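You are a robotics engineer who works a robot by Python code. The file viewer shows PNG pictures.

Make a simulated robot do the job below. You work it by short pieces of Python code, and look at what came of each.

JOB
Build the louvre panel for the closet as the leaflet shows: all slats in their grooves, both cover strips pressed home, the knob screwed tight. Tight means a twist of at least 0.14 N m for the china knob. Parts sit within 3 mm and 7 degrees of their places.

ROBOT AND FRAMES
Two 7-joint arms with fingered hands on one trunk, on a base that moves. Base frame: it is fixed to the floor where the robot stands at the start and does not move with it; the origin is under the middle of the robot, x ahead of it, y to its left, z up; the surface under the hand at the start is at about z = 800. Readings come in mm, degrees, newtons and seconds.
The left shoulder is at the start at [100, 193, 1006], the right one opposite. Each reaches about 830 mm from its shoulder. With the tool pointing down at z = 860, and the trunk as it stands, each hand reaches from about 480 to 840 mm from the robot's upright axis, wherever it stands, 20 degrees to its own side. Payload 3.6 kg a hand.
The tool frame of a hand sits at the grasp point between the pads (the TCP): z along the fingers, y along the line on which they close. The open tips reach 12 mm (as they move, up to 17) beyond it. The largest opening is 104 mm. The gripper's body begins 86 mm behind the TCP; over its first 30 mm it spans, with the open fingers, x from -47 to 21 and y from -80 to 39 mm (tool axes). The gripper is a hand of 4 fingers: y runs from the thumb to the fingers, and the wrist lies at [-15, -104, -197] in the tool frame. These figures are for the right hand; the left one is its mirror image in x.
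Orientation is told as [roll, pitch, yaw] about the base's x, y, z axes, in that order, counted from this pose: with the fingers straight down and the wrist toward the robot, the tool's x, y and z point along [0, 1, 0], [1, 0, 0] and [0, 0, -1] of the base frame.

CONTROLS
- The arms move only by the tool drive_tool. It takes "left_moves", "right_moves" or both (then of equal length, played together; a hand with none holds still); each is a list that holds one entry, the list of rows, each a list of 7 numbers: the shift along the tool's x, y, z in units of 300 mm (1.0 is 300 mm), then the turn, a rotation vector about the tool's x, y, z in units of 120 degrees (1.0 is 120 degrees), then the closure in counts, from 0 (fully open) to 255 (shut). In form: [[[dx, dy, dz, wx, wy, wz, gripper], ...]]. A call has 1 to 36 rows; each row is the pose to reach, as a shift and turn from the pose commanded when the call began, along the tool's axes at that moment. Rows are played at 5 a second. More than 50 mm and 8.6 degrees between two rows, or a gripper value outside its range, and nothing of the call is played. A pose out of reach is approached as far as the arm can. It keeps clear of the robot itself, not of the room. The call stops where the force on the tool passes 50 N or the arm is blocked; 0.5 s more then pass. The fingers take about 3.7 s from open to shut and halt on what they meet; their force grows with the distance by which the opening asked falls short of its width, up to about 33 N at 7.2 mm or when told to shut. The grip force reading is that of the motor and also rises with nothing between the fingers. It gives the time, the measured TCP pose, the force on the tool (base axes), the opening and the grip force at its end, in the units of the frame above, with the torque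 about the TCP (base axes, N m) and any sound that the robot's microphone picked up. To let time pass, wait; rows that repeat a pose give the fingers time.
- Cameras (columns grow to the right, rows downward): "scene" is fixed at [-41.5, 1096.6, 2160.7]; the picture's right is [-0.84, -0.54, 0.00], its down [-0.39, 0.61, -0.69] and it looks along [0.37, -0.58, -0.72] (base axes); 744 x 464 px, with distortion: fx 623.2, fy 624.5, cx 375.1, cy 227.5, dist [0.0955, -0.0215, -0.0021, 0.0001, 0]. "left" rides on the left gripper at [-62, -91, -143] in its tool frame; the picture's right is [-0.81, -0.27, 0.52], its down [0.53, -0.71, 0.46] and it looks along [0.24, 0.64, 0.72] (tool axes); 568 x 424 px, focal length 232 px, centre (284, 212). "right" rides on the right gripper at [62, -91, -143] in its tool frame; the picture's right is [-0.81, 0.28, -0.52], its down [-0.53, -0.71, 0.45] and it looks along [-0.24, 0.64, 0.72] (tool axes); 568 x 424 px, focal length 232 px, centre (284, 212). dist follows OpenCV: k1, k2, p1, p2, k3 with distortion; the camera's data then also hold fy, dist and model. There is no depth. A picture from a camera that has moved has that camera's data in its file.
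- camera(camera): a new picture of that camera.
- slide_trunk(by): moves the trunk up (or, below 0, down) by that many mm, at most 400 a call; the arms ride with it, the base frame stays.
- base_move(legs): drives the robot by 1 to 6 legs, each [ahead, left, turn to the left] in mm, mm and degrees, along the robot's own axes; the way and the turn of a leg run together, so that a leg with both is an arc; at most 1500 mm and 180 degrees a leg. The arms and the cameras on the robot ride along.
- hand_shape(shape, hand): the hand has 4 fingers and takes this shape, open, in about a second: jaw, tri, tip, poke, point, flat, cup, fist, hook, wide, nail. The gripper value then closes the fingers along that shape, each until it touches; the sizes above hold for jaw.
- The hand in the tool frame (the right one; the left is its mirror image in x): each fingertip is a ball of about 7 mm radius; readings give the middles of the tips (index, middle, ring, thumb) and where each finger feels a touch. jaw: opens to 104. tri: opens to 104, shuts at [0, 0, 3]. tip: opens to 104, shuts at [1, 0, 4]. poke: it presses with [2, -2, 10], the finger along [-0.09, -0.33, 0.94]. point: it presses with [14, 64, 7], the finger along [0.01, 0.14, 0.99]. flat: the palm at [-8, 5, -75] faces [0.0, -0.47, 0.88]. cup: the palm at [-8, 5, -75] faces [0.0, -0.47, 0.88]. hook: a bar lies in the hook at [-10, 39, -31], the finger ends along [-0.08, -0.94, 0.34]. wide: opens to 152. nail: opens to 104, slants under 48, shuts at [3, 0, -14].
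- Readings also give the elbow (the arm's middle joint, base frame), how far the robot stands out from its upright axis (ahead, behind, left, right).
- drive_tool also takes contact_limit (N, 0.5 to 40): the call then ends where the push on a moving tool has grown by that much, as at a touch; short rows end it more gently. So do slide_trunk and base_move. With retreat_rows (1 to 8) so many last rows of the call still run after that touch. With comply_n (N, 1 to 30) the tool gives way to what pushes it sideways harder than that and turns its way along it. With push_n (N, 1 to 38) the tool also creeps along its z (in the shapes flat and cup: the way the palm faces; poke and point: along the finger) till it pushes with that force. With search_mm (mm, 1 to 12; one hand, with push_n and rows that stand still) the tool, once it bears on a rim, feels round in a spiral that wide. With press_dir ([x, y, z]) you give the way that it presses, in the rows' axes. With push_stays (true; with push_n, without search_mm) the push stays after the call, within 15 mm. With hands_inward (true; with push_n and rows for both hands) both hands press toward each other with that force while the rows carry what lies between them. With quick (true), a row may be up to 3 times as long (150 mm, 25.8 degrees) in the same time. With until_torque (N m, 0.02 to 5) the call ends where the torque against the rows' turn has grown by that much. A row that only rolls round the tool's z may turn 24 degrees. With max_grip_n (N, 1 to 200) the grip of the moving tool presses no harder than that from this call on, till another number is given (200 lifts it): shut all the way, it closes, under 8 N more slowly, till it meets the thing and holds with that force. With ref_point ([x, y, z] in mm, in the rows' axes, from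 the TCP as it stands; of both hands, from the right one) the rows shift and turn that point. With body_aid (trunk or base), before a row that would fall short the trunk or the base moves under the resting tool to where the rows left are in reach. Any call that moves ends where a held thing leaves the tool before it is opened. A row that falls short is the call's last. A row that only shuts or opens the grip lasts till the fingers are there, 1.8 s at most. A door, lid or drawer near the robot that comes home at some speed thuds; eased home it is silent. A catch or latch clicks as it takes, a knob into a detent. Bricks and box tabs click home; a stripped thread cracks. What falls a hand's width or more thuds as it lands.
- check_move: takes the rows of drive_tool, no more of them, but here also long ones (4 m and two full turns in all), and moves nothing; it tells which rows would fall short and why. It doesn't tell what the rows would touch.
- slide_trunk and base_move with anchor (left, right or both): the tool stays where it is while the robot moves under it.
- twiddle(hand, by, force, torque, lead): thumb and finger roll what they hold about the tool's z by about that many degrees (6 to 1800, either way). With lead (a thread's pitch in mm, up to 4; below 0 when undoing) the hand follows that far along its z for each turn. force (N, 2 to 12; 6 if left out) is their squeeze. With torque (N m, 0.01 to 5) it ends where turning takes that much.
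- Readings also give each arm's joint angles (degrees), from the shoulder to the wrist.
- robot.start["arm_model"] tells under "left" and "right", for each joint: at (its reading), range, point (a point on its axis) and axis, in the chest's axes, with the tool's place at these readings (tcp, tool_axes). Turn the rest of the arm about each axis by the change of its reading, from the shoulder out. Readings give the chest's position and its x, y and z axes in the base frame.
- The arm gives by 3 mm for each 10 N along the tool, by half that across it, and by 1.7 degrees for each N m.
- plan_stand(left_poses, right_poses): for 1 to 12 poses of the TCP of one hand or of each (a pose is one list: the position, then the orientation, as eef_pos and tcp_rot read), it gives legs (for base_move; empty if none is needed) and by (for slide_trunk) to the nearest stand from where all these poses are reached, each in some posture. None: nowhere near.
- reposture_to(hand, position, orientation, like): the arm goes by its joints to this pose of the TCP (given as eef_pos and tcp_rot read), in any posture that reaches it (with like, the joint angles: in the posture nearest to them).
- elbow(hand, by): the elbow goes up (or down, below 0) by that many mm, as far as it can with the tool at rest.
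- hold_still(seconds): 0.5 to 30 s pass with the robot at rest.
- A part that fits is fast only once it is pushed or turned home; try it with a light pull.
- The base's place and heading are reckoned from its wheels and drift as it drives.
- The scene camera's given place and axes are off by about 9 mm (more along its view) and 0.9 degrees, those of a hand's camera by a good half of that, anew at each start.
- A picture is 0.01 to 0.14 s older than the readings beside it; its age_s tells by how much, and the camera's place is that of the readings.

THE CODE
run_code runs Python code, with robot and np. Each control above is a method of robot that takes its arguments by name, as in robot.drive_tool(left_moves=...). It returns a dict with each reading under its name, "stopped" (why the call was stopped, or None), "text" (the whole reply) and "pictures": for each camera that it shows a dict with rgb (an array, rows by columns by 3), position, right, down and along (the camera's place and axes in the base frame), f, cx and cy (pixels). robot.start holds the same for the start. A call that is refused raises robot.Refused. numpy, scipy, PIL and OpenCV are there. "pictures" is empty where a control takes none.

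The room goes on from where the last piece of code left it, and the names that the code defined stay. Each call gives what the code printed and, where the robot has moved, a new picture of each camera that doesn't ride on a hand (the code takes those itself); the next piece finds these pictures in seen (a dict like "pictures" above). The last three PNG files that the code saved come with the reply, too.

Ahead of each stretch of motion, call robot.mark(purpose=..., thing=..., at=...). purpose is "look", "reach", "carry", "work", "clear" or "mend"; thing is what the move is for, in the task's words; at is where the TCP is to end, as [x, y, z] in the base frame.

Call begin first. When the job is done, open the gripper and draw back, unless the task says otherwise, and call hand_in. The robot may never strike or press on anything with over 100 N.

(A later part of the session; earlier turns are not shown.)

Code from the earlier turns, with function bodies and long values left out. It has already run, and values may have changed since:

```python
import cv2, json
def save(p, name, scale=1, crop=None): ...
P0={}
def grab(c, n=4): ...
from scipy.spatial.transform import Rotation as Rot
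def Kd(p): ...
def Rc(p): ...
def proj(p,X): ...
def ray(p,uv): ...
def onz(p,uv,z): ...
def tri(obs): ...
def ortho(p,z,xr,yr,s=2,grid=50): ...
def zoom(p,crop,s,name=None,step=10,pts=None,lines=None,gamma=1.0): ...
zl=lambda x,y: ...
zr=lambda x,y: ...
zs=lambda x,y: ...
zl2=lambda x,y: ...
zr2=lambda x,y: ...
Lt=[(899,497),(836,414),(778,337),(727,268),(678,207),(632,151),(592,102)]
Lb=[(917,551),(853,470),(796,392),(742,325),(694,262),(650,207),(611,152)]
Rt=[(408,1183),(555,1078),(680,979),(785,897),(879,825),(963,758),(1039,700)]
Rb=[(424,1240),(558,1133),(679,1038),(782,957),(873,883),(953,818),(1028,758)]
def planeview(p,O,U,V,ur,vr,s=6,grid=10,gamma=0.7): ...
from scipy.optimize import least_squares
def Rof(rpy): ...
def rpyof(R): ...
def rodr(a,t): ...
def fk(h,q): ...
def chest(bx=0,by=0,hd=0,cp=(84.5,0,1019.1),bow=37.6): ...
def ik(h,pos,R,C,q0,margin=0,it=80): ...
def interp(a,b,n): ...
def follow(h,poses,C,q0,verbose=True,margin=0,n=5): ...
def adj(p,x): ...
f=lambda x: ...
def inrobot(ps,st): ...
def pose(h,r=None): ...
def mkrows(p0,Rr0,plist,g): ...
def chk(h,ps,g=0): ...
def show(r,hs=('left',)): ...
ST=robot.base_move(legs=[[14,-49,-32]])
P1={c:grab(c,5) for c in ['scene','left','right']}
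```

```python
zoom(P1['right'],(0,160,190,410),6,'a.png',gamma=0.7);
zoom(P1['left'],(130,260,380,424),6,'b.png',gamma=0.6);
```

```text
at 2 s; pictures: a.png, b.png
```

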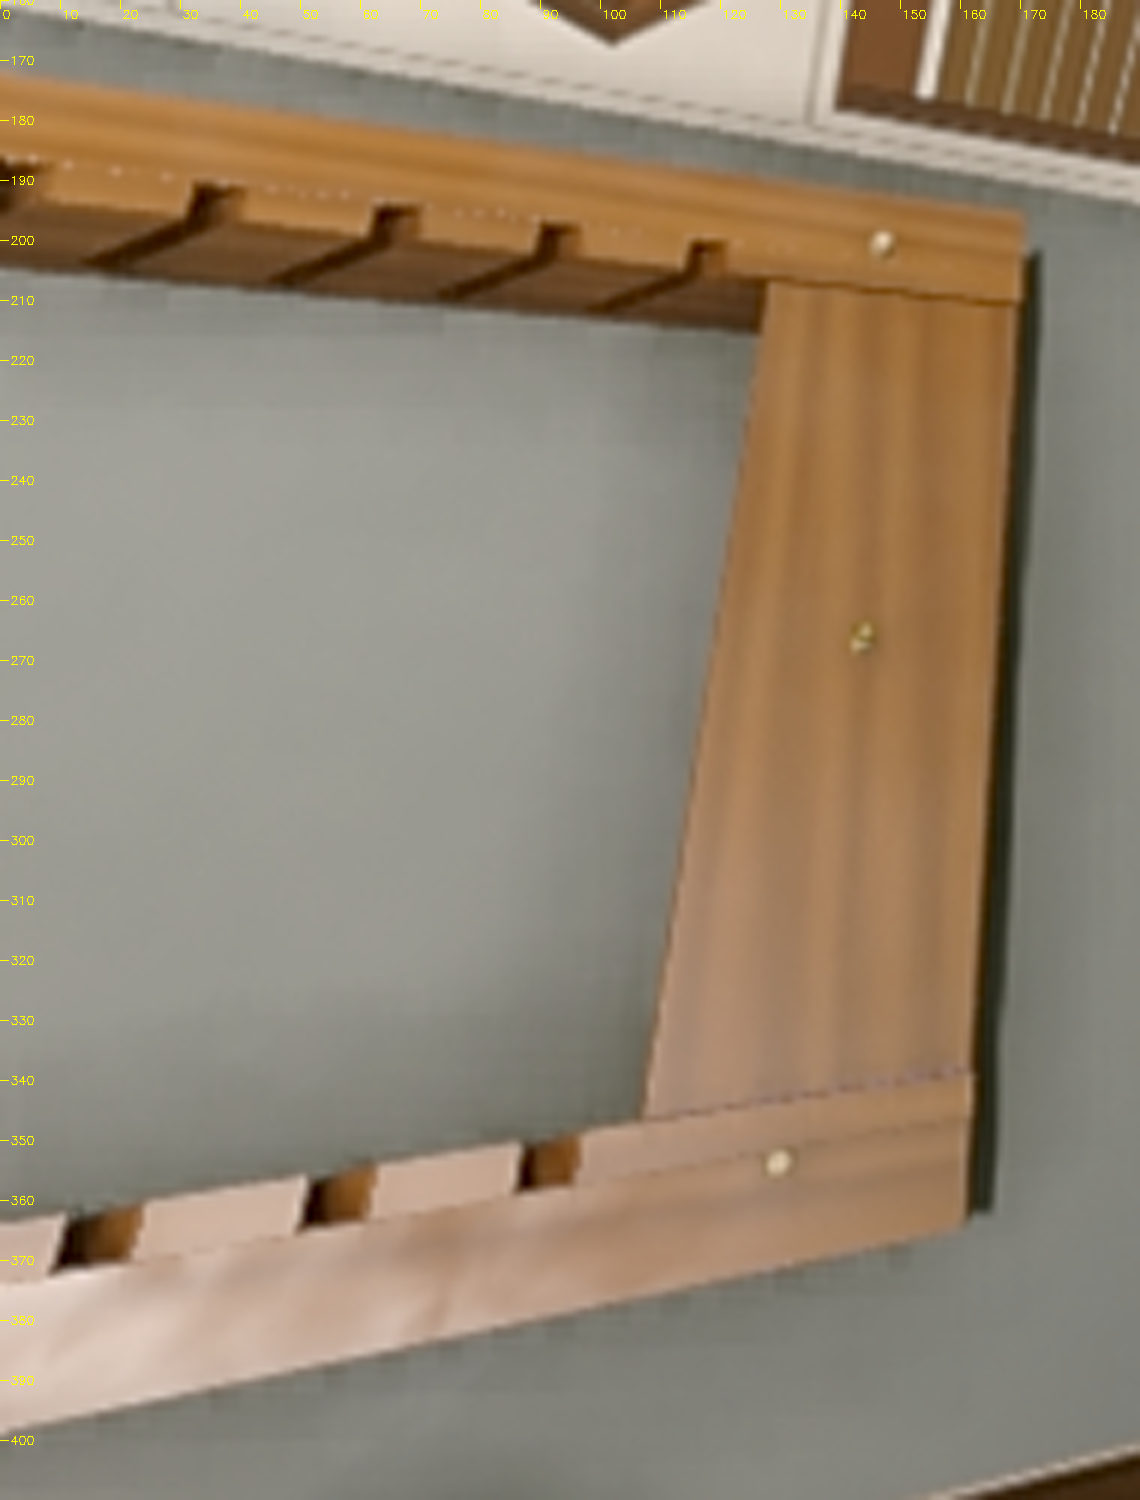

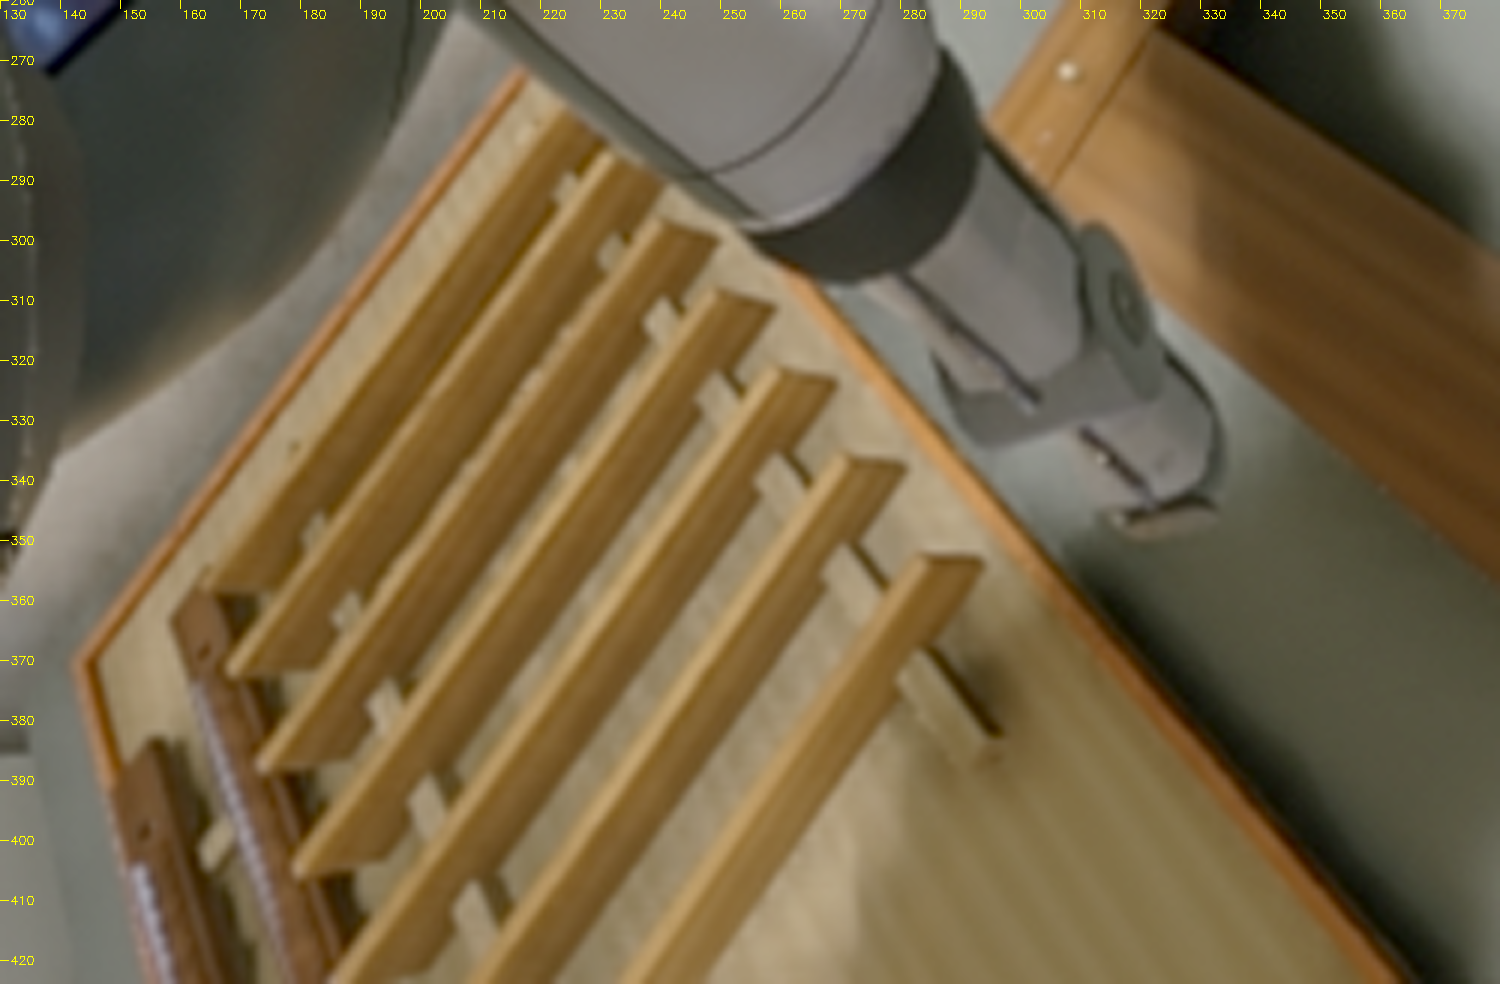

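```python
PAR=dict(fx=488,fy=-218,fz=838,fa=-2.,Ai=109,Ao=144,Ag=119,Bo=197,Bi=129,g0=86,gp=33,gw=10,Ad=125,Bd=158,hd=9,Bs=-163,hs=12,T=35,
         rx=587,ry=195,rz=841,ra=-4.,rp=40,SL=236,SW=34,STh=6)
PRI={}
for h in 'LR':
    for i in range(6): PAR[h+str(i)]=0.; PRI[h+str(i)]=(0,4 if i<3 else 0.5)
for i,s in enumerate([4,4,0.5]): PAR['D%d'%i]=0.; PRI['D%d'%i]=(0,s)
PRI['STh']=(6,0.3)
def Rz(a):
    a=np.radians(a);return np.array([[np.cos(a),-np.sin(a),0],[np.sin(a),np.cos(a),0],[0,0,1]])
def cam(p,h,P=None,drift=False,vn=None):
    P=P or PAR; M=Rc(p); q=dict(p)
    pos=p['position']+M.T@np.array([P[h+'0'],P[h+'1'],P[h+'2']])
    A=M.T@Rot.from_rotvec(np.radians([P[h+'3'],P[h+'4'],P[h+'5']])).as_matrix()
    if drift: D=Rz(P['D2']); pos=D@pos+[P['D0'],P['D1'],0]; A=D@A
    if vn is not None and vn+'_0' in P:
        pos=pos+[P[vn+'_0'],P[vn+'_1'],P[vn+'_2']]; A=Rot.from_rotvec(np.radians([P[vn+'_3'],P[vn+'_4'],P[vn+'_5']])).as_matrix()@A
    q['position']=pos; q['right'],q['down'],q['along']=A.T; return q
VIEWS={}
def addview(n,p,h,drift=False,sp=0.3,sr=0.06):
    VIEWS[n]=(p,h,drift)
    for i in range(6): PAR['%s_%d'%(n,i)]=0.; PRI['%s_%d'%(n,i)]=(0,sp if i<3 else sr)
def vcam(n,P=None):
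    p,h,d=VIEWS[n]; return cam(p,h,P,d,n)
addview('L0',P0['left'],'L',True);addview('R0',P0['right'],'R',True);addview('L1',P1['left'],'L');addview('R1',P1['right'],'R')
_cc={}
def env(P):
    E=dict(P);Rf=Rz(P['fa']);Rr=Rz(P['ra']);of=np.array([P['fx'],P['fy'],P['fz']]);orr=np.array([P['rx'],P['ry'],P['rz']])
    E['F']=lambda a,b,z=0:of+Rf@np.array([a,b,z])
    E['K']=lambda i,sx,sy,z=0:orr+Rr@np.array([i*P['rp']+sx*P['STh']/2,sy*P['SL']/2,z])
    return E
def ev(s,E):
    if s not in _cc:_cc[s]=compile(s,'','eval')
    return eval(_cc[s],E)
PTS=[];EDG={}
def addp(v,z,lst,sig=0.5):
    for s,x,y in lst: PTS.append((v,s,np.array(z(x,y)),sig))
addp('L0',zl,[('F(Ao,Bo)',85,793),('F(Ad,Bd,hd)',340,704),('F(Ai,Bi)',530,683),('F(Ag,g0+gw/2)',703,535),('F(Ag,g0-gp+gw/2)',895,420),('F(Ag,g0-2*gp+gw/2)',1088,303),('F(Ai,Bo)',192,882),('F(Ao,Bo,-T)',92,900)])
addp('R0',zr,[('F(Ao,Bo)',127,57),('F(Ad,Bd,hd)',207,175),('F(Ai,Bi)',261,273),('F(Ag,g0+gw/2)',397,308),('F(Ag,g0-gp+gw/2)',492,363),('F(Ag,g0-2*gp+gw/2)',585,415),('F(Ai,Bo)',49,153),('F(Ao,-Bo)',1135,648),('F(Ai,-Bo)',1114,748),('F(Ad,-Bd,hd)',1049,658),('F(0,Bs,hs)',976,1123)])
zb=lambda x,y:(280+x/7,120+y/7); zc=lambda x,y:(400+x/5,140+y/5); za=lambda x,y:(x/6,160+y/6); zd=lambda x,y:(130+x/6,260+y/6)
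addp('L1',zb,[('F(Ao,-Bo)',780,87),('F(Ai,-Bo)',882,102),('F(Ai,-Bi)',769,283),('F(Ad,-Bd,hd)',771,179),('F(Ai,Bi)',302,1012),('F(Ad,Bd,hd)',195,1063),('F(0,Bs,hs)',1249,238)])
addp('L1',zc,[('F(-Ai,-Bo)',765,62),('F(-Ai,-Bi)',665,245),('F(-Ad,-Bd,hd)',780,165),('F(-Ai,Bi)',229,1036),('F(-Ai,Bo)',102,1262),('F(-Ao,Bo)',251,1388),('F(-Ad,Bd,hd)',236,1171),('F(-Ag,g0+gw/2)',345,930),('F(-Ag,g0-gw/2)',361,897),('F(-Ag,g0-gp+gw/2)',406,820),('F(-Ag,g0-3*gp+gw/2)',522,609),('F(-Ag,g0-6*gp+gw/2)',686,306)])
addp('R1',za,[('F(Ao,-Bo)',1026,213),('F(Ai,-Bo)',1022,302),('F(Ai,-Bi)',769,279),('F(Ad,-Bd,hd)',882,240),('F(0,Bs,hs)',864,630),('F(-Ai,-Bi)',643,1121),('F(-Ai,-Bo)',974,1070),('F(-Ao,-Bo)',966,1222),('F(-Ad,-Bd,hd)',778,1163),('F(-Ag,g0-6*gp+gw/2)',516,1193),('F(-Ag,g0-6*gp-gw/2)',577,1183),('F(-Ai,g0-6*gp+gw/2)',523,1141),('F(-Ag,g0-5*gp+gw/2)',296,1232),('F(-Ag,g0-5*gp-gw/2)',368,1219),('F(-Ag,g0-4*gp+gw/2)',51,1275),('F(-Ag,g0-4*gp-gw/2)',130,1261),('F(Ag,g0-6*gp+gw/2)',691,240),('F(Ag,g0-5*gp+gw/2)',541,224),('F(Ag,g0-4*gp+gw/2)',377,203),('F(Ag,g0-3*gp+gw/2)',196,181)])
for i in range(7):
    addp('L0',zl2,[('K(%d,-1,-1)'%i,*Lt[i]),('K(%d,-1,-1,-SW)'%i,*Lb[i])],0.7)
    addp('R0',zr2,[('K(%d,-1,-1)'%i,*Rt[i]),('K(%d,-1,-1,-SW)'%i,*Rb[i])],0.7)
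addp('L0',zl2,[('K(6,-1,1)',130,395),('K(0,-1,1)',257,830),('K(0,-1,1,-SW)',301,861),('K(1,-1,1,-SW)',273,773),('K(2,-1,1,-SW)',248,693)],0.7)
addp('R0',zr2,[('K(6,-1,1)',409,238),('K(5,-1,1)',285,274),('K(4,-1,1)',145,316)],0.7)
addp('L1',zd,[('K(0,1,-1)',918,553),('K(1,1,-1)',845,455),('K(2,1,-1)',777,366),('K(3,1,-1)',717,287),('K(0,-1,-1,-SW)',987,567),('K(1,-1,-1,-SW)',909,468),('K(2,-1,-1,-SW)',840,382),('K(3,-1,1)',300,878),('K(4,-1,1)',263,773),('K(5,-1,1)',231,677)],0.7)
def resid(P,views=None):
    E=env(P);cs={};out=[]
    def C(v):
        if v not in cs: cs[v]=vcam(v,P)
        return cs[v]
    byv={}
    for v,s,uv,sig in PTS:
        if views is None or v in views: byv.setdefault(v,[]).append((ev(s,E),uv,sig))
    for v,l in byv.items():
        out.append(((proj(C(v),np.array([a[0] for a in l]))-np.array([a[1] for a in l]))/np.array([a[2] for a in l])[:,None]).ravel())
    for v,l in EDG.items():
        if not l or not(views is None or v in views): continue
        X=np.vstack([ev(a,E)+t[:,None]*(ev(b,E)-ev(a,E)) for a,b,t,uv,n,sig in l])
        uv=np.vstack([e[3] for e in l]);n=np.vstack([e[4] for e in l]);sg=np.concatenate([np.full(len(e[2]),e[5]) for e in l])
        out.append(((proj(C(v),X)-uv)*n).sum(1)/sg)
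    return np.concatenate(out)
def solve(free=None,views=None,pr=True):
    free=free or list(PAR)
    def f(x):
        P=dict(PAR);P.update(zip(free,x));r=resid(P,views)
        r=np.sign(r)*np.sqrt(2*(np.sqrt(1+r*r)-1))
        return np.r_[r,[(P[k]-PRI[k][0])/PRI[k][1] if k in PRI else (P[k]-PAR[k])/100 for k in free]]
    o=least_squares(f,[PAR[k] for k in free],max_nfev=15)
    PAR.update(zip(free,map(float,o.x)));sd=np.sqrt(np.diag(np.linalg.inv(o.jac.T@o.jac)))
    if pr: print('rms',np.sqrt(np.mean(o.fun**2)).round(2),len(o.fun),' '.join('%s=%.2f(%.2f)'%(k,PAR[k],s) for k,s in zip(free,sd) if '_' not in k))
    return o
o=solve()
```

```text
rms 0.48 273 fx=491.26(3.88) fy=-218.98(2.99) fz=829.58(6.32) fa=-1.65(0.32) Ai=110.86(1.50) Ao=145.20(1.98) Ag=121.12(1.63) Bo=201.71(2.65) Bi=133.29(1.77) g0=87.36(1.20) gp=34.30(0.45) gw=10.49(0.34) Ad=124.56(1.69) Bd=161.26(2.12) hd=7.62(0.81) Bs=-167.32(2.31) hs=8.60(1.57) T=38.20(1.87) rx=585.53(5.18) ry=203.05(6.02) rz=835.62(6.25) ra=-4.09(0.35) rp=40.45(0.58) SL=240.98(3.29) SW=34.86(0.95) STh=5.81(0.29) L0=-1.36(3.09) L1=0.82(3.05) L2=0.63(2.85) L3=0.05(0.22) L4=0.05(0.22) L5=0.36(0.24) R0=-0.26(3.25) R1=-0.01(2.97) R2=-0.38(3.06) R3=0.43(0.26) R4=0.29(0.24) R5=0.01(0.25) D0=-3.56(2.09) D1=0.75(3.29) D2=0.50(0.11)
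at 2 s; pictures: none, as the robot has not moved
```

```python
def curchest(r=None):
    r=r or ST
    M=np.array(r['chest axes']).T; U,_,Vt=np.linalg.svd(M); return np.array(r['chest position']),U@Vt
MOUNT={}
for h in ['left','right']:
    p0,Rr0=pose(h); MOUNT[h]=(Rr0.T@(P1[h]['position']-p0),Rr0.T@Rc(P1[h]).T); print(h,MOUNT[h][0])
def fakecam(h,p,R):
    q=dict(P1[h]);q['position']=p+R@MOUNT[h][0];q['right'],q['down'],q['along']=(R@MOUNT[h][1]).T;return q
E=env(PAR)
tg=np.array([E['F'](a,b) for a in(-135,135) for b in(-170,165)])
C=curchest();res=[];rng=np.random.default_rng(0)
pc,Rcur=pose('right')
occ=np.array([[285,190],[350,150],[568,170],[568,424],[470,424],[380,290],[270,362],[242,345],[295,270]],np.float32)
for k in range(60000):
    p=np.array([rng.uniform(200,560),rng.uniform(-620,-380),rng.uniform(900,1130)]);rpy=[rng.uniform(-20,60),rng.uniform(-50,20),rng.uniform(-35,60)];R=Rof(rpy)
    c=fakecam('right',p,R);uv=proj(c,tg)
    if uv.min()<6 or uv[:,1].max()>418 or uv[:,0].max()>290: continue
    if any(cv2.pointPolygonTest(occ,(float(u[0]),float(u[1])),True)>-3 for u in uv):continue
    body=np.array([p+R@np.array(v) for v in[(0,70,5),(0,-66,5),(-30,70,0),(62,-91,-143),(-15,-104,-197),(-15,-137,-241)]])
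    if body[:,1].min()<-635 or body[4:,1].min()<-600: continue
    if not np.all((body[:,1]<-520)|(body[:,0]<290)):continue
    q,e,pts=ik('right',p,R,C,ST['right_joint angles'],3)
    if e>1 or pts[3,1]<-570: continue
    cost=np.linalg.norm(p-pc)+3*np.degrees(Rot.from_matrix(R@Rcur.T).magnitude())
    res.append((cost,p,rpy,c['position'],q,pts[3],np.linalg.norm(tg-c['position'],axis=1).mean()))
print(len(res))
res.sort(key=lambda r:r[0]*0.3+r[6])
for r in res[:10]: print([np.round(x) for x in r])
```

```text
left [ -60.23  -91.4  -142.4 ]
right [  61.99  -91.88 -143.1 ]
79
[np.float64(337.0), array([ 227., -387.,  991.]), array([ 33.,  11., -28.]), array([ 161., -379., 1159.]), array([ 109.,   79.,  -30.,  137.,  -70.,   83., -108.]), array([-110., -566., 1008.]), np.float64(528.0)]
[np.float64(402.0), array([ 218., -416.,  929.]), array([ 39.,  14., -15.]), array([ 157., -443., 1098.]), array([  85.,   91.,  -29.,  129.,  -59.,   67., -140.]), array([-159., -546., 1019.]), np.float64(515.0)]
[np.float64(421.0), array([ 229., -460.,  900.]), array([ 41.,  20., -24.]), array([ 176., -490., 1071.]), array([  83.,   92.,  -34.,  123.,  -62.,   64., -138.]), array([-160., -545., 1019.]), np.float64(509.0)]
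[np.float64(363.0), array([ 223., -414.,  969.]), array([ 39.,  -2., -24.]), array([ 118., -412., 1116.]), array([  94.,  108.,  -36.,  140.,  -58.,   44., -140.]), array([-218., -497., 1069.]), np.float64(539.0)]
[np.float64(419.0), array([ 221., -439.,  917.]), array([ 47.,   7., -27.]), array([ 128., -460., 1071.]), array([  90.,  108.,  -48.,  134.,  -52.,   40., -148.]), array([-214., -502., 1067.]), np.float64(527.0)]
[np.float64(393.0), array([ 221., -458.,  921.]), array([ 30., -11., -10.]), array([ 101., -454., 1056.]), array([ 132.,  103.,  -81.,  133.,  -61.,   48., -169.]), array([-212., -511., 1007.]), np.float64(537.0)]
[np.float64(346.0), array([ 202., -446.,  984.]), array([ 29.,  15., -21.]), array([ 153., -442., 1158.]), array([ 110.,   84.,  -35.,  124.,  -64.,   88., -130.]), array([-130., -558., 1014.]), np.float64(553.0)]
[np.float64(386.0), array([ 217., -439.,  941.]), array([ 25., -13.,  -4.]), array([  91., -433., 1071.]), array([ 146.,  102.,  -87.,  136.,  -62.,   53., -169.]), array([-207., -515.,  996.]), np.float64(542.0)]
[np.float64(331.0), array([ 201., -424., 1003.]), array([20.,  6., -7.]), array([ 128., -404., 1168.]), array([ 112.,   78.,  -29.,  127.,  -64.,   91., -140.]), array([-104., -567., 1010.]), np.float64(561.0)]
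[np.float64(318.0), array([ 206., -406., 1018.]), array([ 26.,  -2., -21.]), array([ 113., -378., 1171.]), array([ 105.,   90.,  -22.,  137.,  -66.,   76., -126.]), array([-159., -545., 1026.]), np.float64(565.0)]
at 2 s; pictures: none, as the robot has not moved
```

```python
tg=np.array([E['F'](a,b) for a,b in[(135,-200),(-135,-200),(135,0),(-120,-100),(0,-50)]])
lh=np.array([[502,-415,1148],[502,-412,1093],[495,-440,1000],[495,-445,935],[425,-387,1043],[362,-377,880],[362,-377,950],[486,-386,900],[362,-410,880]])
res=[]
for k in range(80000):
    p=np.array([rng.uniform(220,560),rng.uniform(-620,-420),rng.uniform(900,1130)]);rpy=[rng.uniform(-10,50),rng.uniform(-30,25),rng.uniform(-45,30)];R=Rof(rpy)
    c=fakecam('right',p,R);uv=proj(c,tg)
    if uv.min()<6 or uv[:,1].max()>418 or uv[:,0].max()>290: continue
    if any(cv2.pointPolygonTest(occ,(float(u[0]),float(u[1])),True)>-3 for u in uv):continue
    body=np.array([p+R@np.array(v) for v in[(0,70,5),(0,-66,5),(-30,70,0),(62,-91,-143),(-15,-104,-197),(-15,-137,-241),(0,0,-100)]])
    if body[:,1].min()<-645 or body[4:,1].min()<-600: continue
    if np.linalg.norm(body[:,None]-lh[None],axis=2).min()<130:continue
    q,e,pts=ik('right',p,R,C,ST['right_joint angles'],2)
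    if e>1 or pts[3,1]<-580: continue
    cost=np.linalg.norm(p-pc)+3*np.degrees(Rot.from_matrix(R@Rcur.T).magnitude())
    res.append((cost,p,rpy,c['position'],q,pts[3],np.linalg.norm(tg-c['position'],axis=1).mean()))
print(len(res))
res.sort(key=lambda r:r[0]*0.5+r[6])
for r in res[:10]: print([np.round(x).tolist() for x in r])
print('wall',onz(P1['right'],(283,160),795),onz(P1['right'],(312,370),795))
```

```text
4028
[177.0, [305.0, -487.0, 994.0], [1.0, 2.0, -29.0], [258.0, -394.0, 1142.0], [127.0, 58.0, -49.0, 120.0, -100.0, 105.0, -127.0], [12.0, -578.0, 1023.0], 414.0]
[200.0, [316.0, -496.0, 977.0], [6.0, 5.0, -30.0], [271.0, -416.0, 1133.0], [122.0, 58.0, -48.0, 117.0, -100.0, 102.0, -127.0], [10.0, -579.0, 1009.0], 403.0]
[131.0, [342.0, -494.0, 1057.0], [-7.0, 4.0, -24.0], [297.0, -389.0, 1198.0], [141.0, 45.0, -56.0, 103.0, -101.0, 112.0, -140.0], [70.0, -560.0, 1074.0], 440.0]
[216.0, [345.0, -530.0, 973.0], [8.0, 8.0, -26.0], [301.0, -463.0, 1135.0], [122.0, 54.0, -49.0, 102.0, -99.0, 100.0, -139.0], [30.0, -577.0, 1006.0], 403.0]
[127.0, [350.0, -488.0, 1074.0], [-8.0, 14.0, -30.0], [341.0, -388.0, 1225.0], [154.0, 39.0, -73.0, 89.0, -93.0, 113.0, -138.0], [87.0, -536.0, 1128.0], 447.0]
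[213.0, [345.0, -511.0, 988.0], [6.0, 17.0, -29.0], [330.0, -449.0, 1157.0], [129.0, 48.0, -54.0, 96.0, -96.0, 109.0, -135.0], [64.0, -569.0, 1030.0], 405.0]
[204.0, [358.0, -533.0, 990.0], [7.0, 12.0, -26.0], [325.0, -467.0, 1155.0], [127.0, 49.0, -51.0, 94.0, -99.0, 105.0, -141.0], [60.0, -570.0, 1021.0], 411.0]
[167.0, [330.0, -506.0, 1021.0], [6.0, -8.0, -27.0], [253.0, -413.0, 1156.0], [125.0, 60.0, -45.0, 118.0, -104.0, 96.0, -131.0], [-1.0, -580.0, 1018.0], 430.0]
[246.0, [343.0, -520.0, 946.0], [13.0, 2.0, -23.0], [274.0, -461.0, 1103.0], [113.0, 61.0, -45.0, 111.0, -98.0, 88.0, -140.0], [-10.0, -579.0, 983.0], 391.0]
[288.0, [320.0, -516.0, 905.0], [11.0, 5.0, -22.0], [261.0, -456.0, 1066.0], [108.0, 66.0, -46.0, 116.0, -98.0, 85.0, -139.0], [-34.0, -578.0, 974.0], 371.0]
wall [ 830.24 -758.68  795.  ] [ 258.11 -704.3   795.  ]
at 2 s; pictures: none, as the robot has not moved
```

```python
def smooth(s): return s*s*(3-2*s)
def path(p0,Rr0,way,n=None,vmax=42,wmax=7.5,ease=True,blend=0,nmin=2):
    # way: list of (p,R); polyline in 6D, smoothed corners
    Ps=[np.array(p0,float)];Rs=[Rr0]
    for p,R in way:
        p=np.array(p,float);a,Ra=Ps[-1],Rs[-1];rv=Rot.from_matrix(R@Ra.T).as_rotvec()
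        m=max(2,int(max(np.linalg.norm(p-a),np.degrees(np.linalg.norm(rv))*vmax/wmax)))
        for s in np.linspace(0,1,m+1)[1:]: Ps.append(a+(p-a)*s);Rs.append(Rot.from_rotvec(rv*s).as_matrix()@Ra)
    Ps=np.array(Ps);Q=Rot.from_matrix(np.array(Rs)).as_quat()
    for i in range(1,len(Q)):
        if Q[i]@Q[i-1]<0:Q[i]*=-1
    X=np.hstack([Ps,Q])
    if blend:
        b=min(int(blend),len(X)-1)
        Xp=np.vstack([2*X[0]-X[b:0:-1],X,2*X[-1]-X[-2:-b-2:-1]]) if b<len(X)-1 else np.vstack([2*X[0]-X[:0:-1],X,2*X[-1]-X[-2::-1]])
        k=np.ones(2*b+1)/(2*b+1);X=np.stack([np.convolve(Xp[:,j],k,'valid') for j in range(7)],1)
    Lt=len(X)-1
    if n is None: n=min(36,max(nmin,int(np.ceil(Lt/vmax))+(3 if ease else 0)))
    v=np.ones(n)
    if ease:
        v=np.minimum(1,np.minimum(np.arange(1,n+1),np.arange(n,0,-1))/4.)
    s=np.cumsum(v)/v.sum()*Lt
    Y=np.stack([np.interp(s,np.arange(len(X)),X[:,j]) for j in range(7)],1)
    return [(y[:3],Rot.from_quat(y[3:]).as_matrix()) for y in Y]
GR={'left':0,'right':0}
def gof(w): return float(np.clip(255*(1-w/104),0,255))
def move(h,way,g=None,check=False,pk={},**kw):
    global ST
    p0,Rr0=pose(h); pl=path(p0,Rr0,way,**pk)
    if g is None:g=GR[h]
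    rows=mkrows(p0,Rr0,pl,g)
    t=robot.check_move(**{h+'_moves':[rows]})['text']
    if check: print(len(rows),t.split('\n')[0]); return pl
    if 'every row' not in t: raise Exception(t)
    ST=robot.drive_tool(**{h+'_moves':[rows]},**kw); GR[h]=rows[-1][6]
    show(ST,(h,)); return ST
pR,RR=np.array([340,-490,1030.]),Rof([-2,10,-29])
q,e,pts=ik('right',pR,RR,C,ST['right_joint angles']);print(q,e,pts[3])
pL,RL=np.array([585.5,202,885]),Rof([0,0,-4.1])
a0=pose('left');b0=pose('right')
rl=mkrows(*a0,path(*a0,[(pL+[0,0,30],RL),(pL,RL)],n=15,blend=30),gof(24));rr=mkrows(*b0,path(*b0,[(pR,RR)],n=15),0)
t=robot.check_move(left_moves=[rl],right_moves=[rr])['text'];print(t)
if 'every row' in t:
    robot.mark(purpose='reach',thing='first slat',at=pL.tolist())
    ST=robot.drive_tool(left_moves=[rl],right_moves=[rr]);GR['left']=gof(24);show(ST,('left','right'));print(ST['stands out'],ST['chest position'])
    P2={c:grab(c,5) for c in ['left','right']}
    save(P2['left'],'a.png',2);save(P2['right'],'b.png',2)
```

```text
[ 135.28   44.59  -53.72  101.67 -100.24  114.65 -132.91] 0.0034987150062505837 [  78.62 -561.45 1054.94]
every row is in reach
left fingertips at the last pose, as now bent (base frame): [[643.0, 193.0, 882.0], [645.0, 210.0, 881.0], [647.0, 227.0, 885.0], [526.0, 207.0, 883.0]]
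right fingertips at the last pose, as now bent (base frame): [[393.0, -513.0, 1017.0], [386.0, -528.0, 1017.0], [378.0, -543.0, 1021.0], [290.0, -462.0, 1039.0]]
t 5.7 stopped None
left [584.9, 203.8, 884.6] [-0.1, 0.2, -4.0] F [0.0, -0.3, -0.5] T [0.01, -0.01, -0.01] w 22.8 gf 0.1
   q [135.1, 115.5, -79.7, 120.9, 76.3, -75.2, 33.1] elb [248.1, 368.8, 995.3] tips [[-6.0, 20.0, 4.3], [11.1, 20.3, 3.6], [26.9, 20.1, 0.7], [0.4, -19.9, 3.3]]
right [341.2, -490.4, 1030.8] [-2.2, 9.8, -29.1] F [-0.6, -0.3, -0.6] T [0.01, -0.01, 0.02] w 103.4 gf 0.0
   q [147.2, 48.9, -70.8, 101.6, -92.7, 104.7, -131.7] elb [52.5, -560.6, 1094.9] tips [[5.7, 58.1, 2.8], [-11.5, 58.6, 3.5], [-27.5, 58.9, -0.4], [0.3, -58.9, 2.2]]
   left joints allow a turn about the tool's z of : [120.0, -60.0]
   right joints allow a turn about the tool's z of : [50.0, -40.0]
[603.0, 294.0, 580.0, 483.0] [70.6, -94.0, 1018.7]
at 6 s; pictures: scene, a.png, b.png
```

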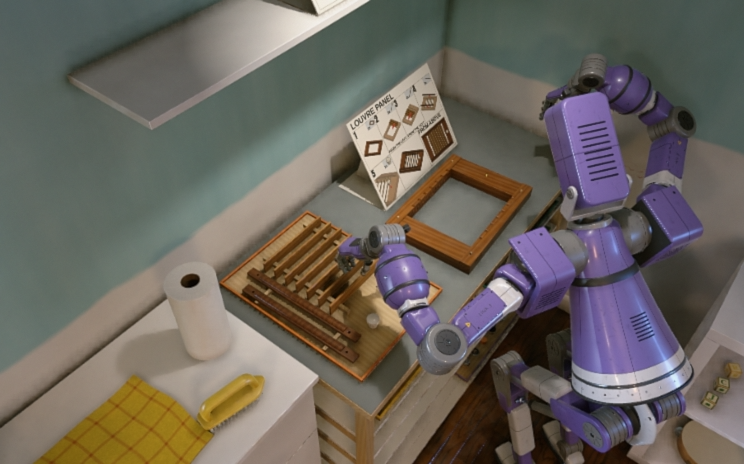

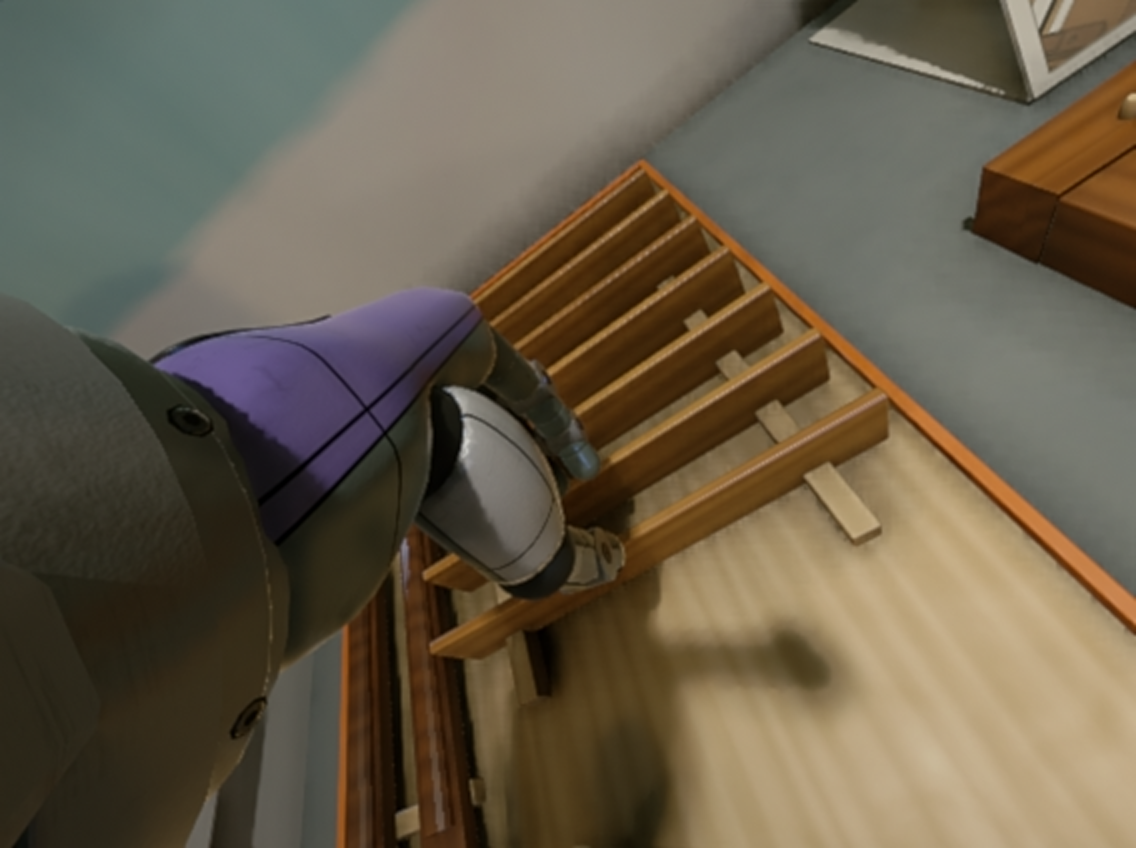

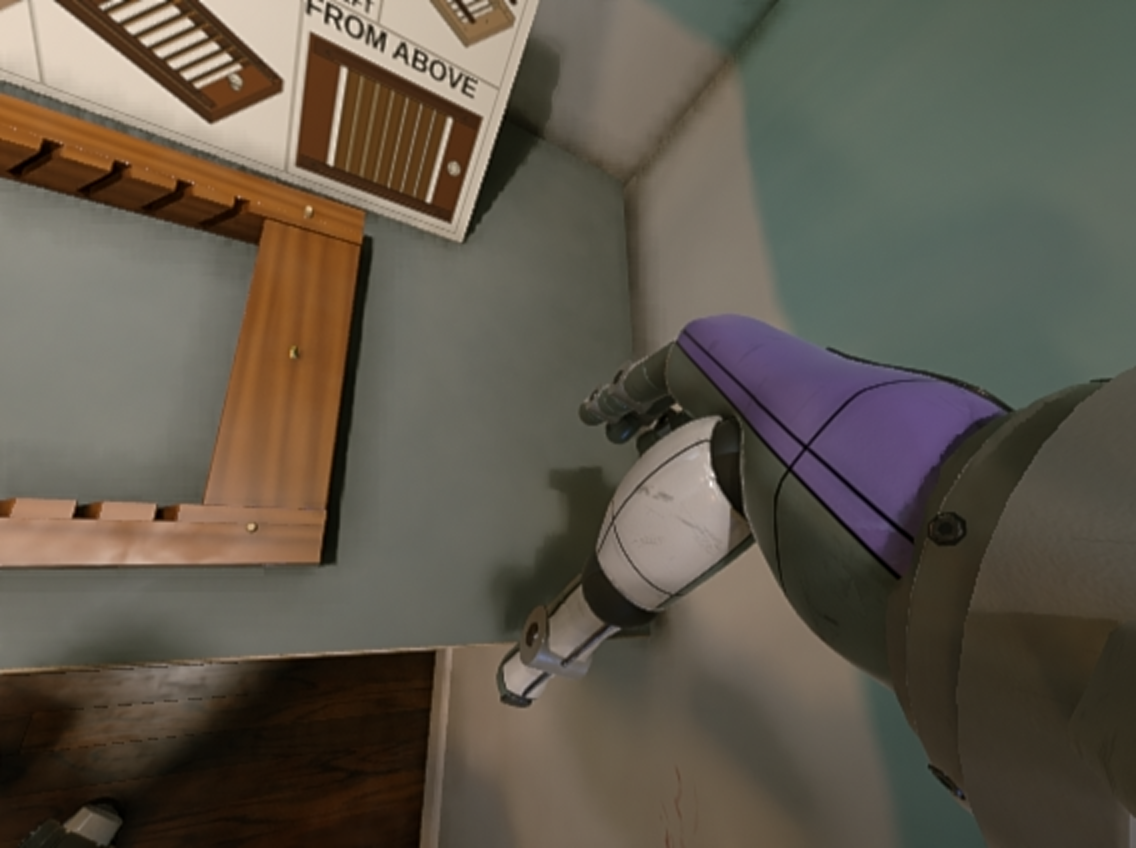

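```python
addview('L2',P2['left'],'L');addview('R2',P2['right'],'R')
zoom(P2['left'],(300,60,568,290),6,'a.png',gamma=0.7)
zoom(P2['left'],(190,220,330,360),8,'b.png',gamma=0.7)
zoom(P2['right'],(0,40,200,300),5,'c.png',gamma=0.7);
```

```text
at 6 s; pictures: a.png, b.png, c.png
```

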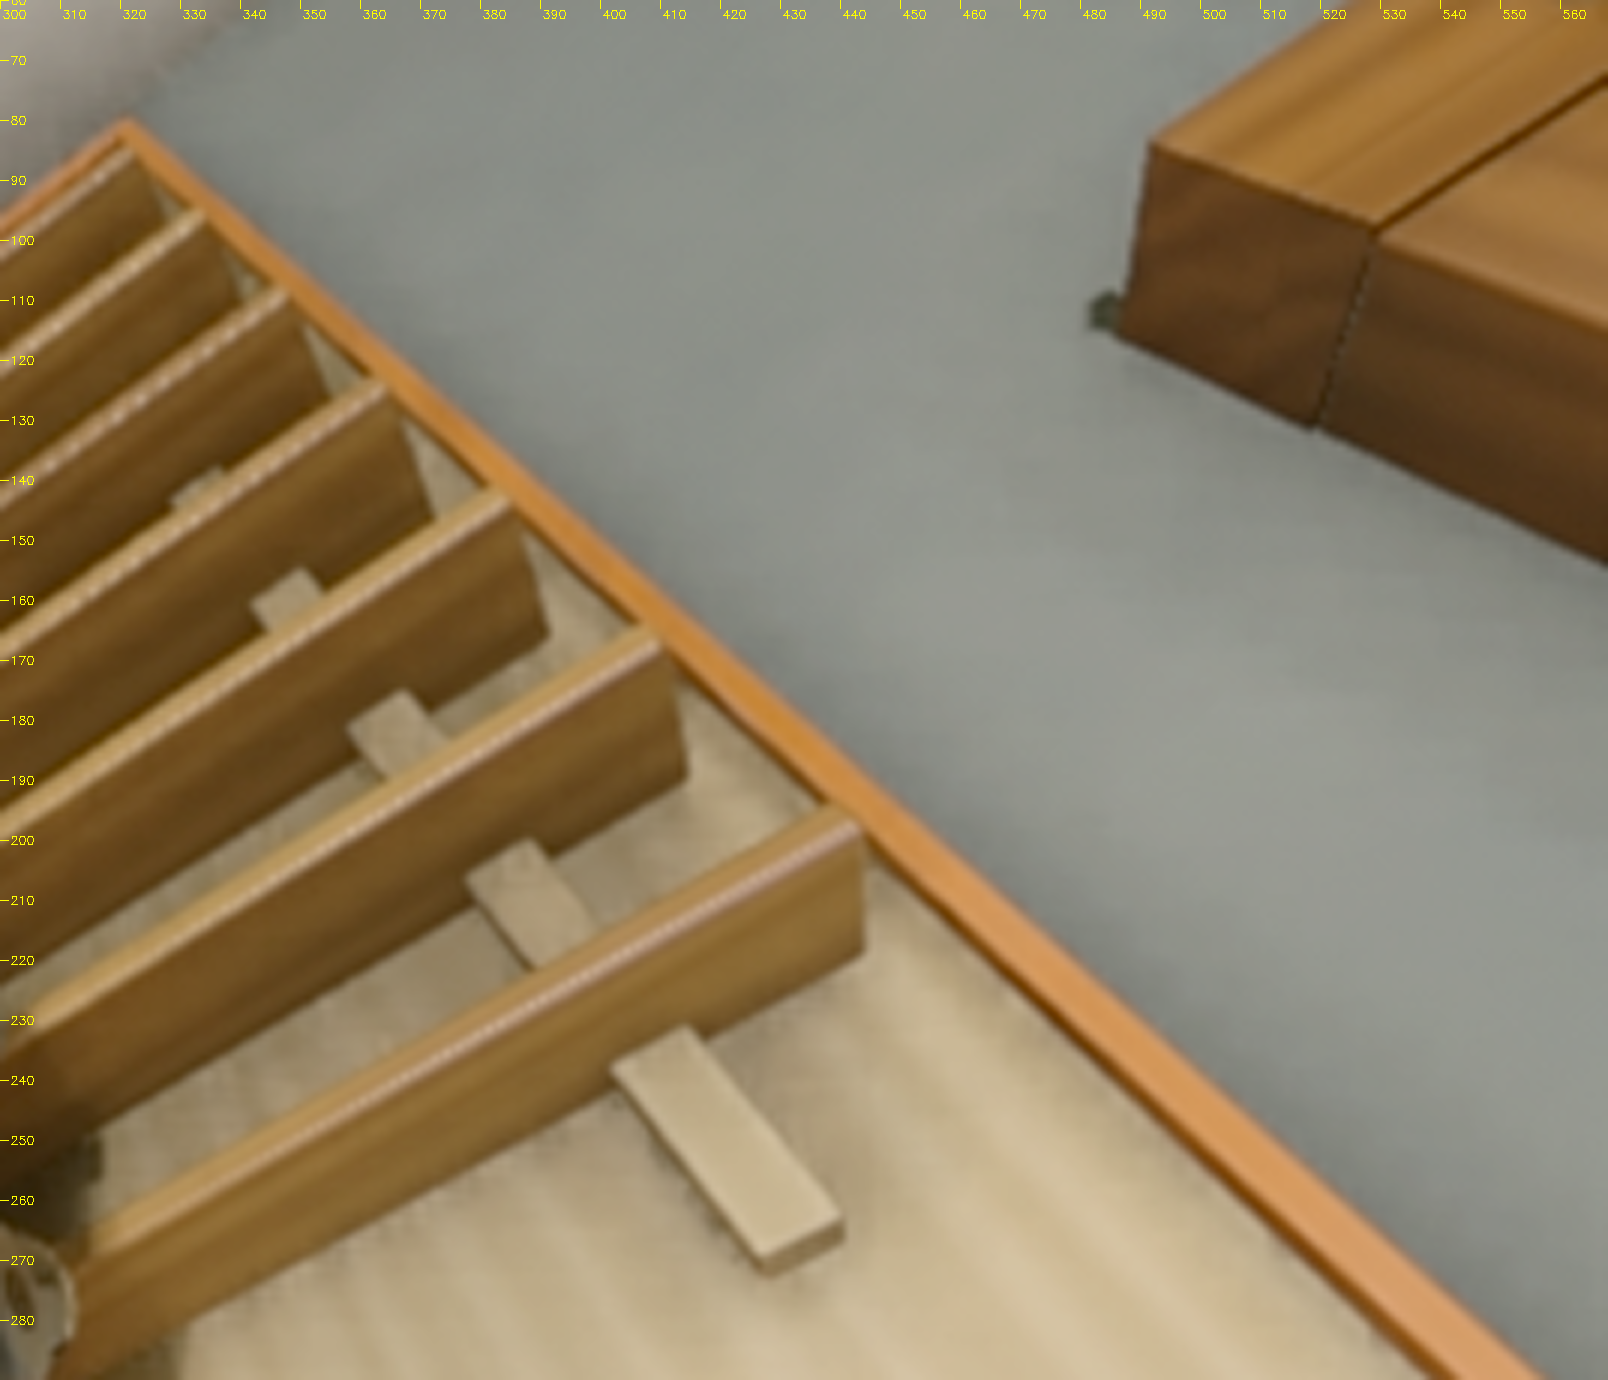

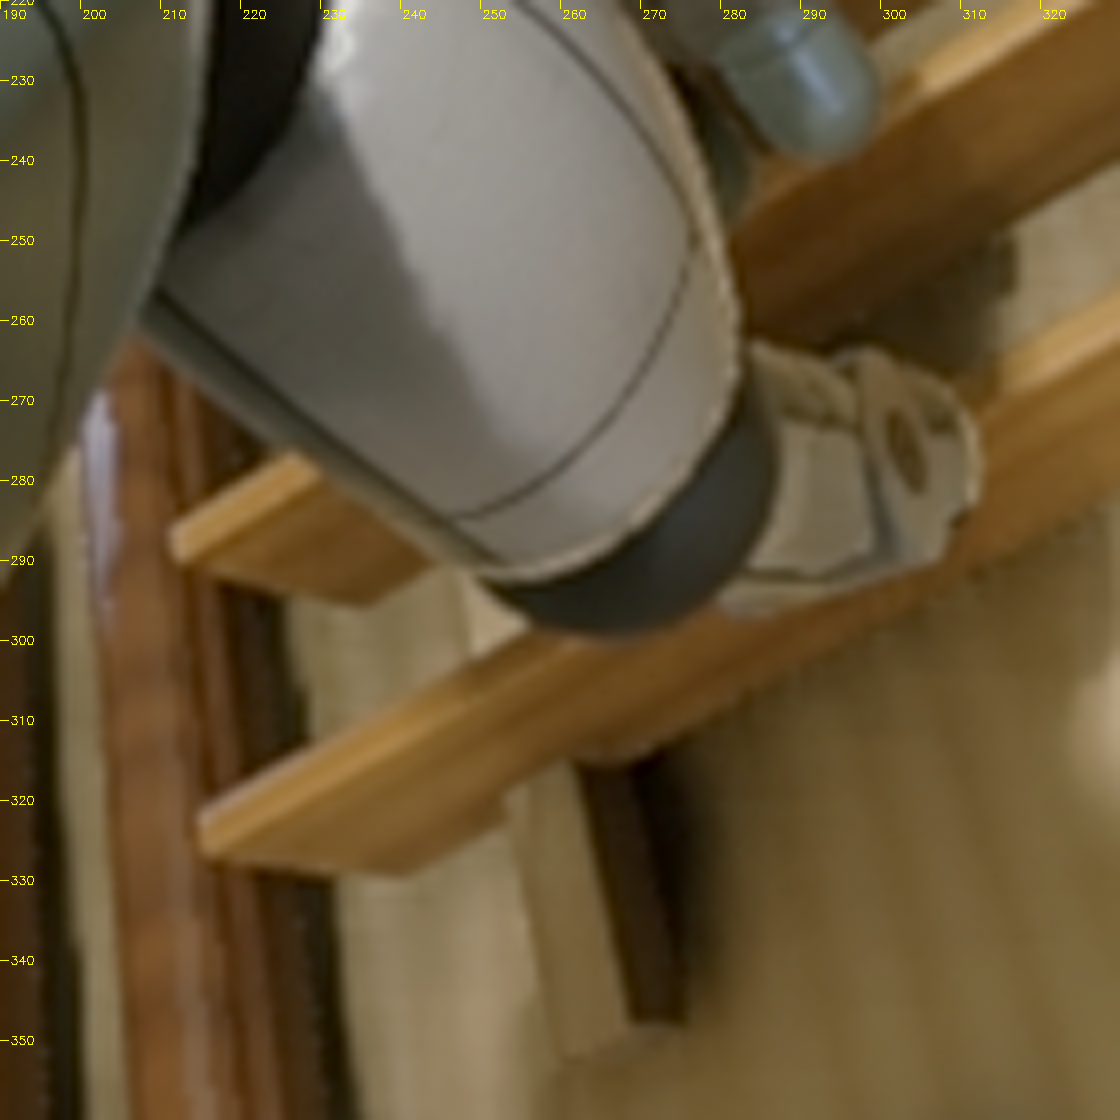

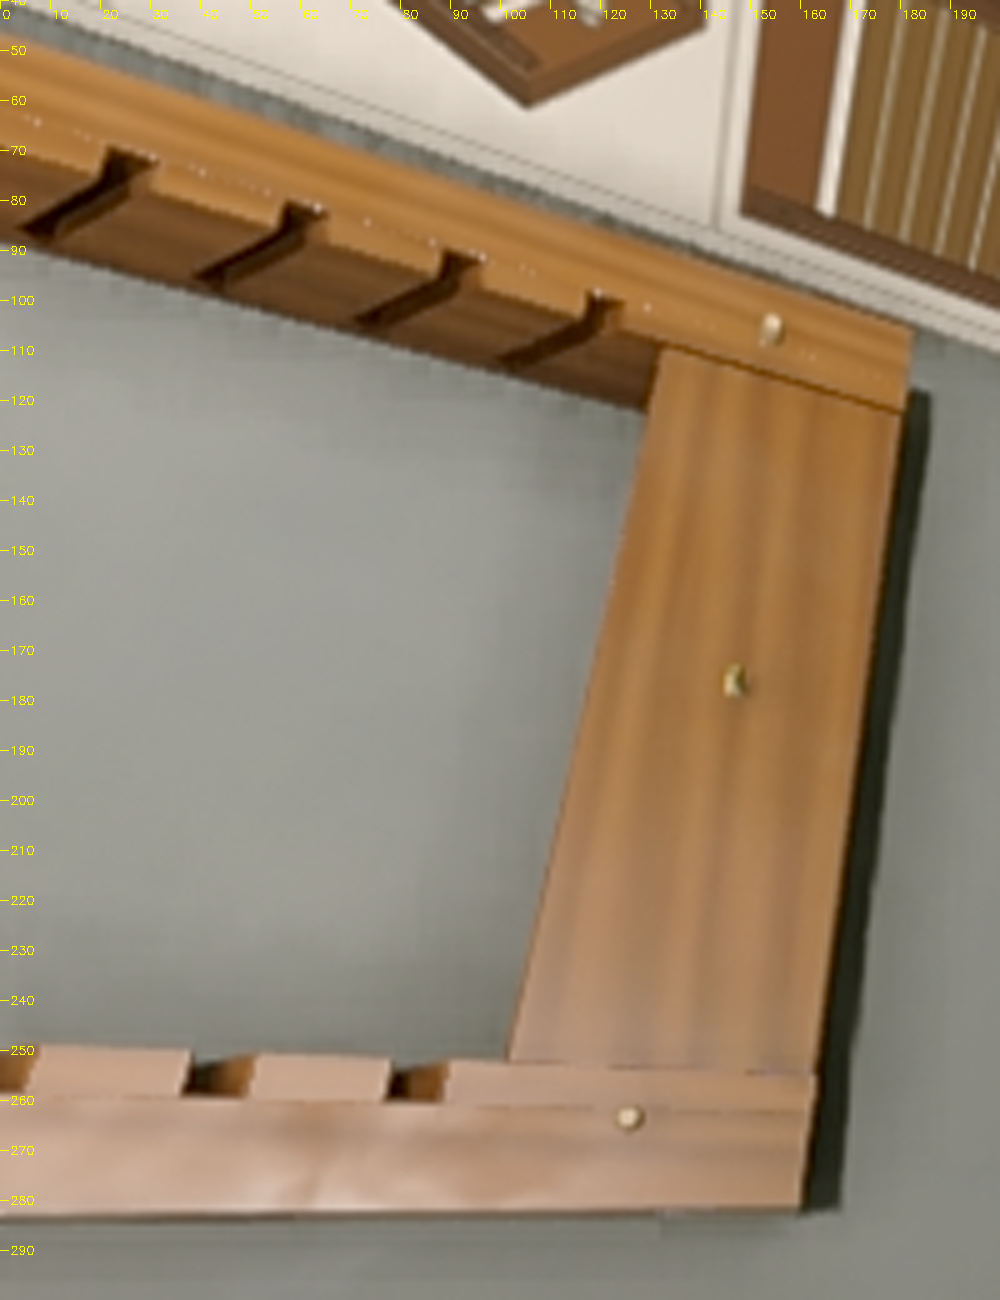

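```python
z1=lambda x,y:(300+x/6,60+y/6); z2=lambda x,y:(190+x/8,220+y/8); z3=lambda x,y:(x/5,40+y/5)
addp('L2',z1,[('F(Ao,Bo)',1149,139),('F(Ai,Bo)',1372,223),('F(Ai,Bo,-T)',1312,434),('K(0,-1,-1)',865,831),('K(0,1,-1)',836,799),('K(0,-1,-1,-SW)',866,954),('K(1,-1,-1)',670,648),('K(1,-1,-1,-SW)',691,779),('K(2,-1,-1)',516,503),('K(2,-1,-1,-SW)',552,636),('K(3,-1,-1)',391,391),('K(4,-1,-1)',292,297),('K(5,-1,-1)',206,217),('K(6,-1,-1)',136,153)],0.6)
addp('L2',z2,[('K(0,-1,1)',201,860),('K(0,1,1)',197,814),('K(0,-1,1,-SW)',404,881),('K(1,-1,1)',173,563),('K(1,1,1)',170,525),('K(1,-1,1,-SW)',366,610)],0.6)
addp('R2',z3,[('F(Ao,-Bo)',915,328),('F(Ai,-Bo)',906,412),('F(Ai,-Bi)',664,346),('F(Ad,-Bd,hd)',772,321),('F(0,Bs,hs)',736,671),('F(-Ai,-Bi)',507,1061),('F(-Ai,-Bo)',819,1073),('F(-Ao,-Bo)',801,1208),('F(-Ad,-Bd,hd)',627,1116),('F(-Ag,g0-6*gp+gw/2)',384,1103),('F(-Ag,g0-6*gp-gw/2)',443,1104),('F(-Ai,g0-6*gp+gw/2)',394,1057),('F(-Ag,g0-5*gp+gw/2)',180,1099),('F(-Ag,g0-5*gp-gw/2)',245,1100),('F(-Ai,g0-5*gp+gw/2)',195,1050),('F(Ag,g0-6*gp+gw/2)',588,291),('F(Ag,g0-5*gp+gw/2)',444,247),('F(Ag,g0-4*gp+gw/2)',286,198),('F(Ag,g0-3*gp+gw/2)',109,143),('F(Ai,-Bi,-T)',660,416)][:-1])
p_,R__=pose('left'); tipw=p_+R__@np.array(ST['left_fingertips'][0])
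print('tip predicted',proj(vcam('L2'),tipw),z2(812,95))
o=solve()
print('tip predicted',proj(vcam('L2'),tipw),z2(812,95))
```

```text
tip predicted [285.59 234.49] (291.5, 231.875)
rms 0.56 363 fx=492.00(2.34) fy=-216.71(2.41) fz=834.17(2.75) fa=-1.68(0.19) Ai=109.94(0.35) Ao=144.11(0.48) Ag=120.19(0.37) Bo=200.07(0.51) Bi=132.40(0.42) g0=86.79(0.41) gp=33.99(0.11) gw=10.47(0.24) Ad=123.49(0.44) Bd=159.77(0.47) hd=7.38(0.67) Bs=-165.97(0.63) hs=8.83(1.09) T=38.90(0.84) rx=585.47(2.18) ry=201.71(2.27) rz=839.71(2.76) ra=-4.10(0.21) rp=40.13(0.20) SL=238.56(1.01) SW=36.17(0.57) STh=5.78(0.24) L0=-3.04(2.38) L1=2.43(2.11) L2=1.23(2.18) L3=0.17(0.13) L4=0.04(0.16) L5=0.30(0.16) R0=-3.51(2.31) R1=-3.95(2.43) R2=-1.87(2.48) R3=0.22(0.17) R4=0.25(0.18) R5=-0.07(0.15) D0=-1.94(1.01) D1=-2.73(1.39) D2=0.54(0.09)
tip predicted [287.4  232.88] (291.5, 231.875)
at 6 s; pictures: none, as the robot has not moved
```

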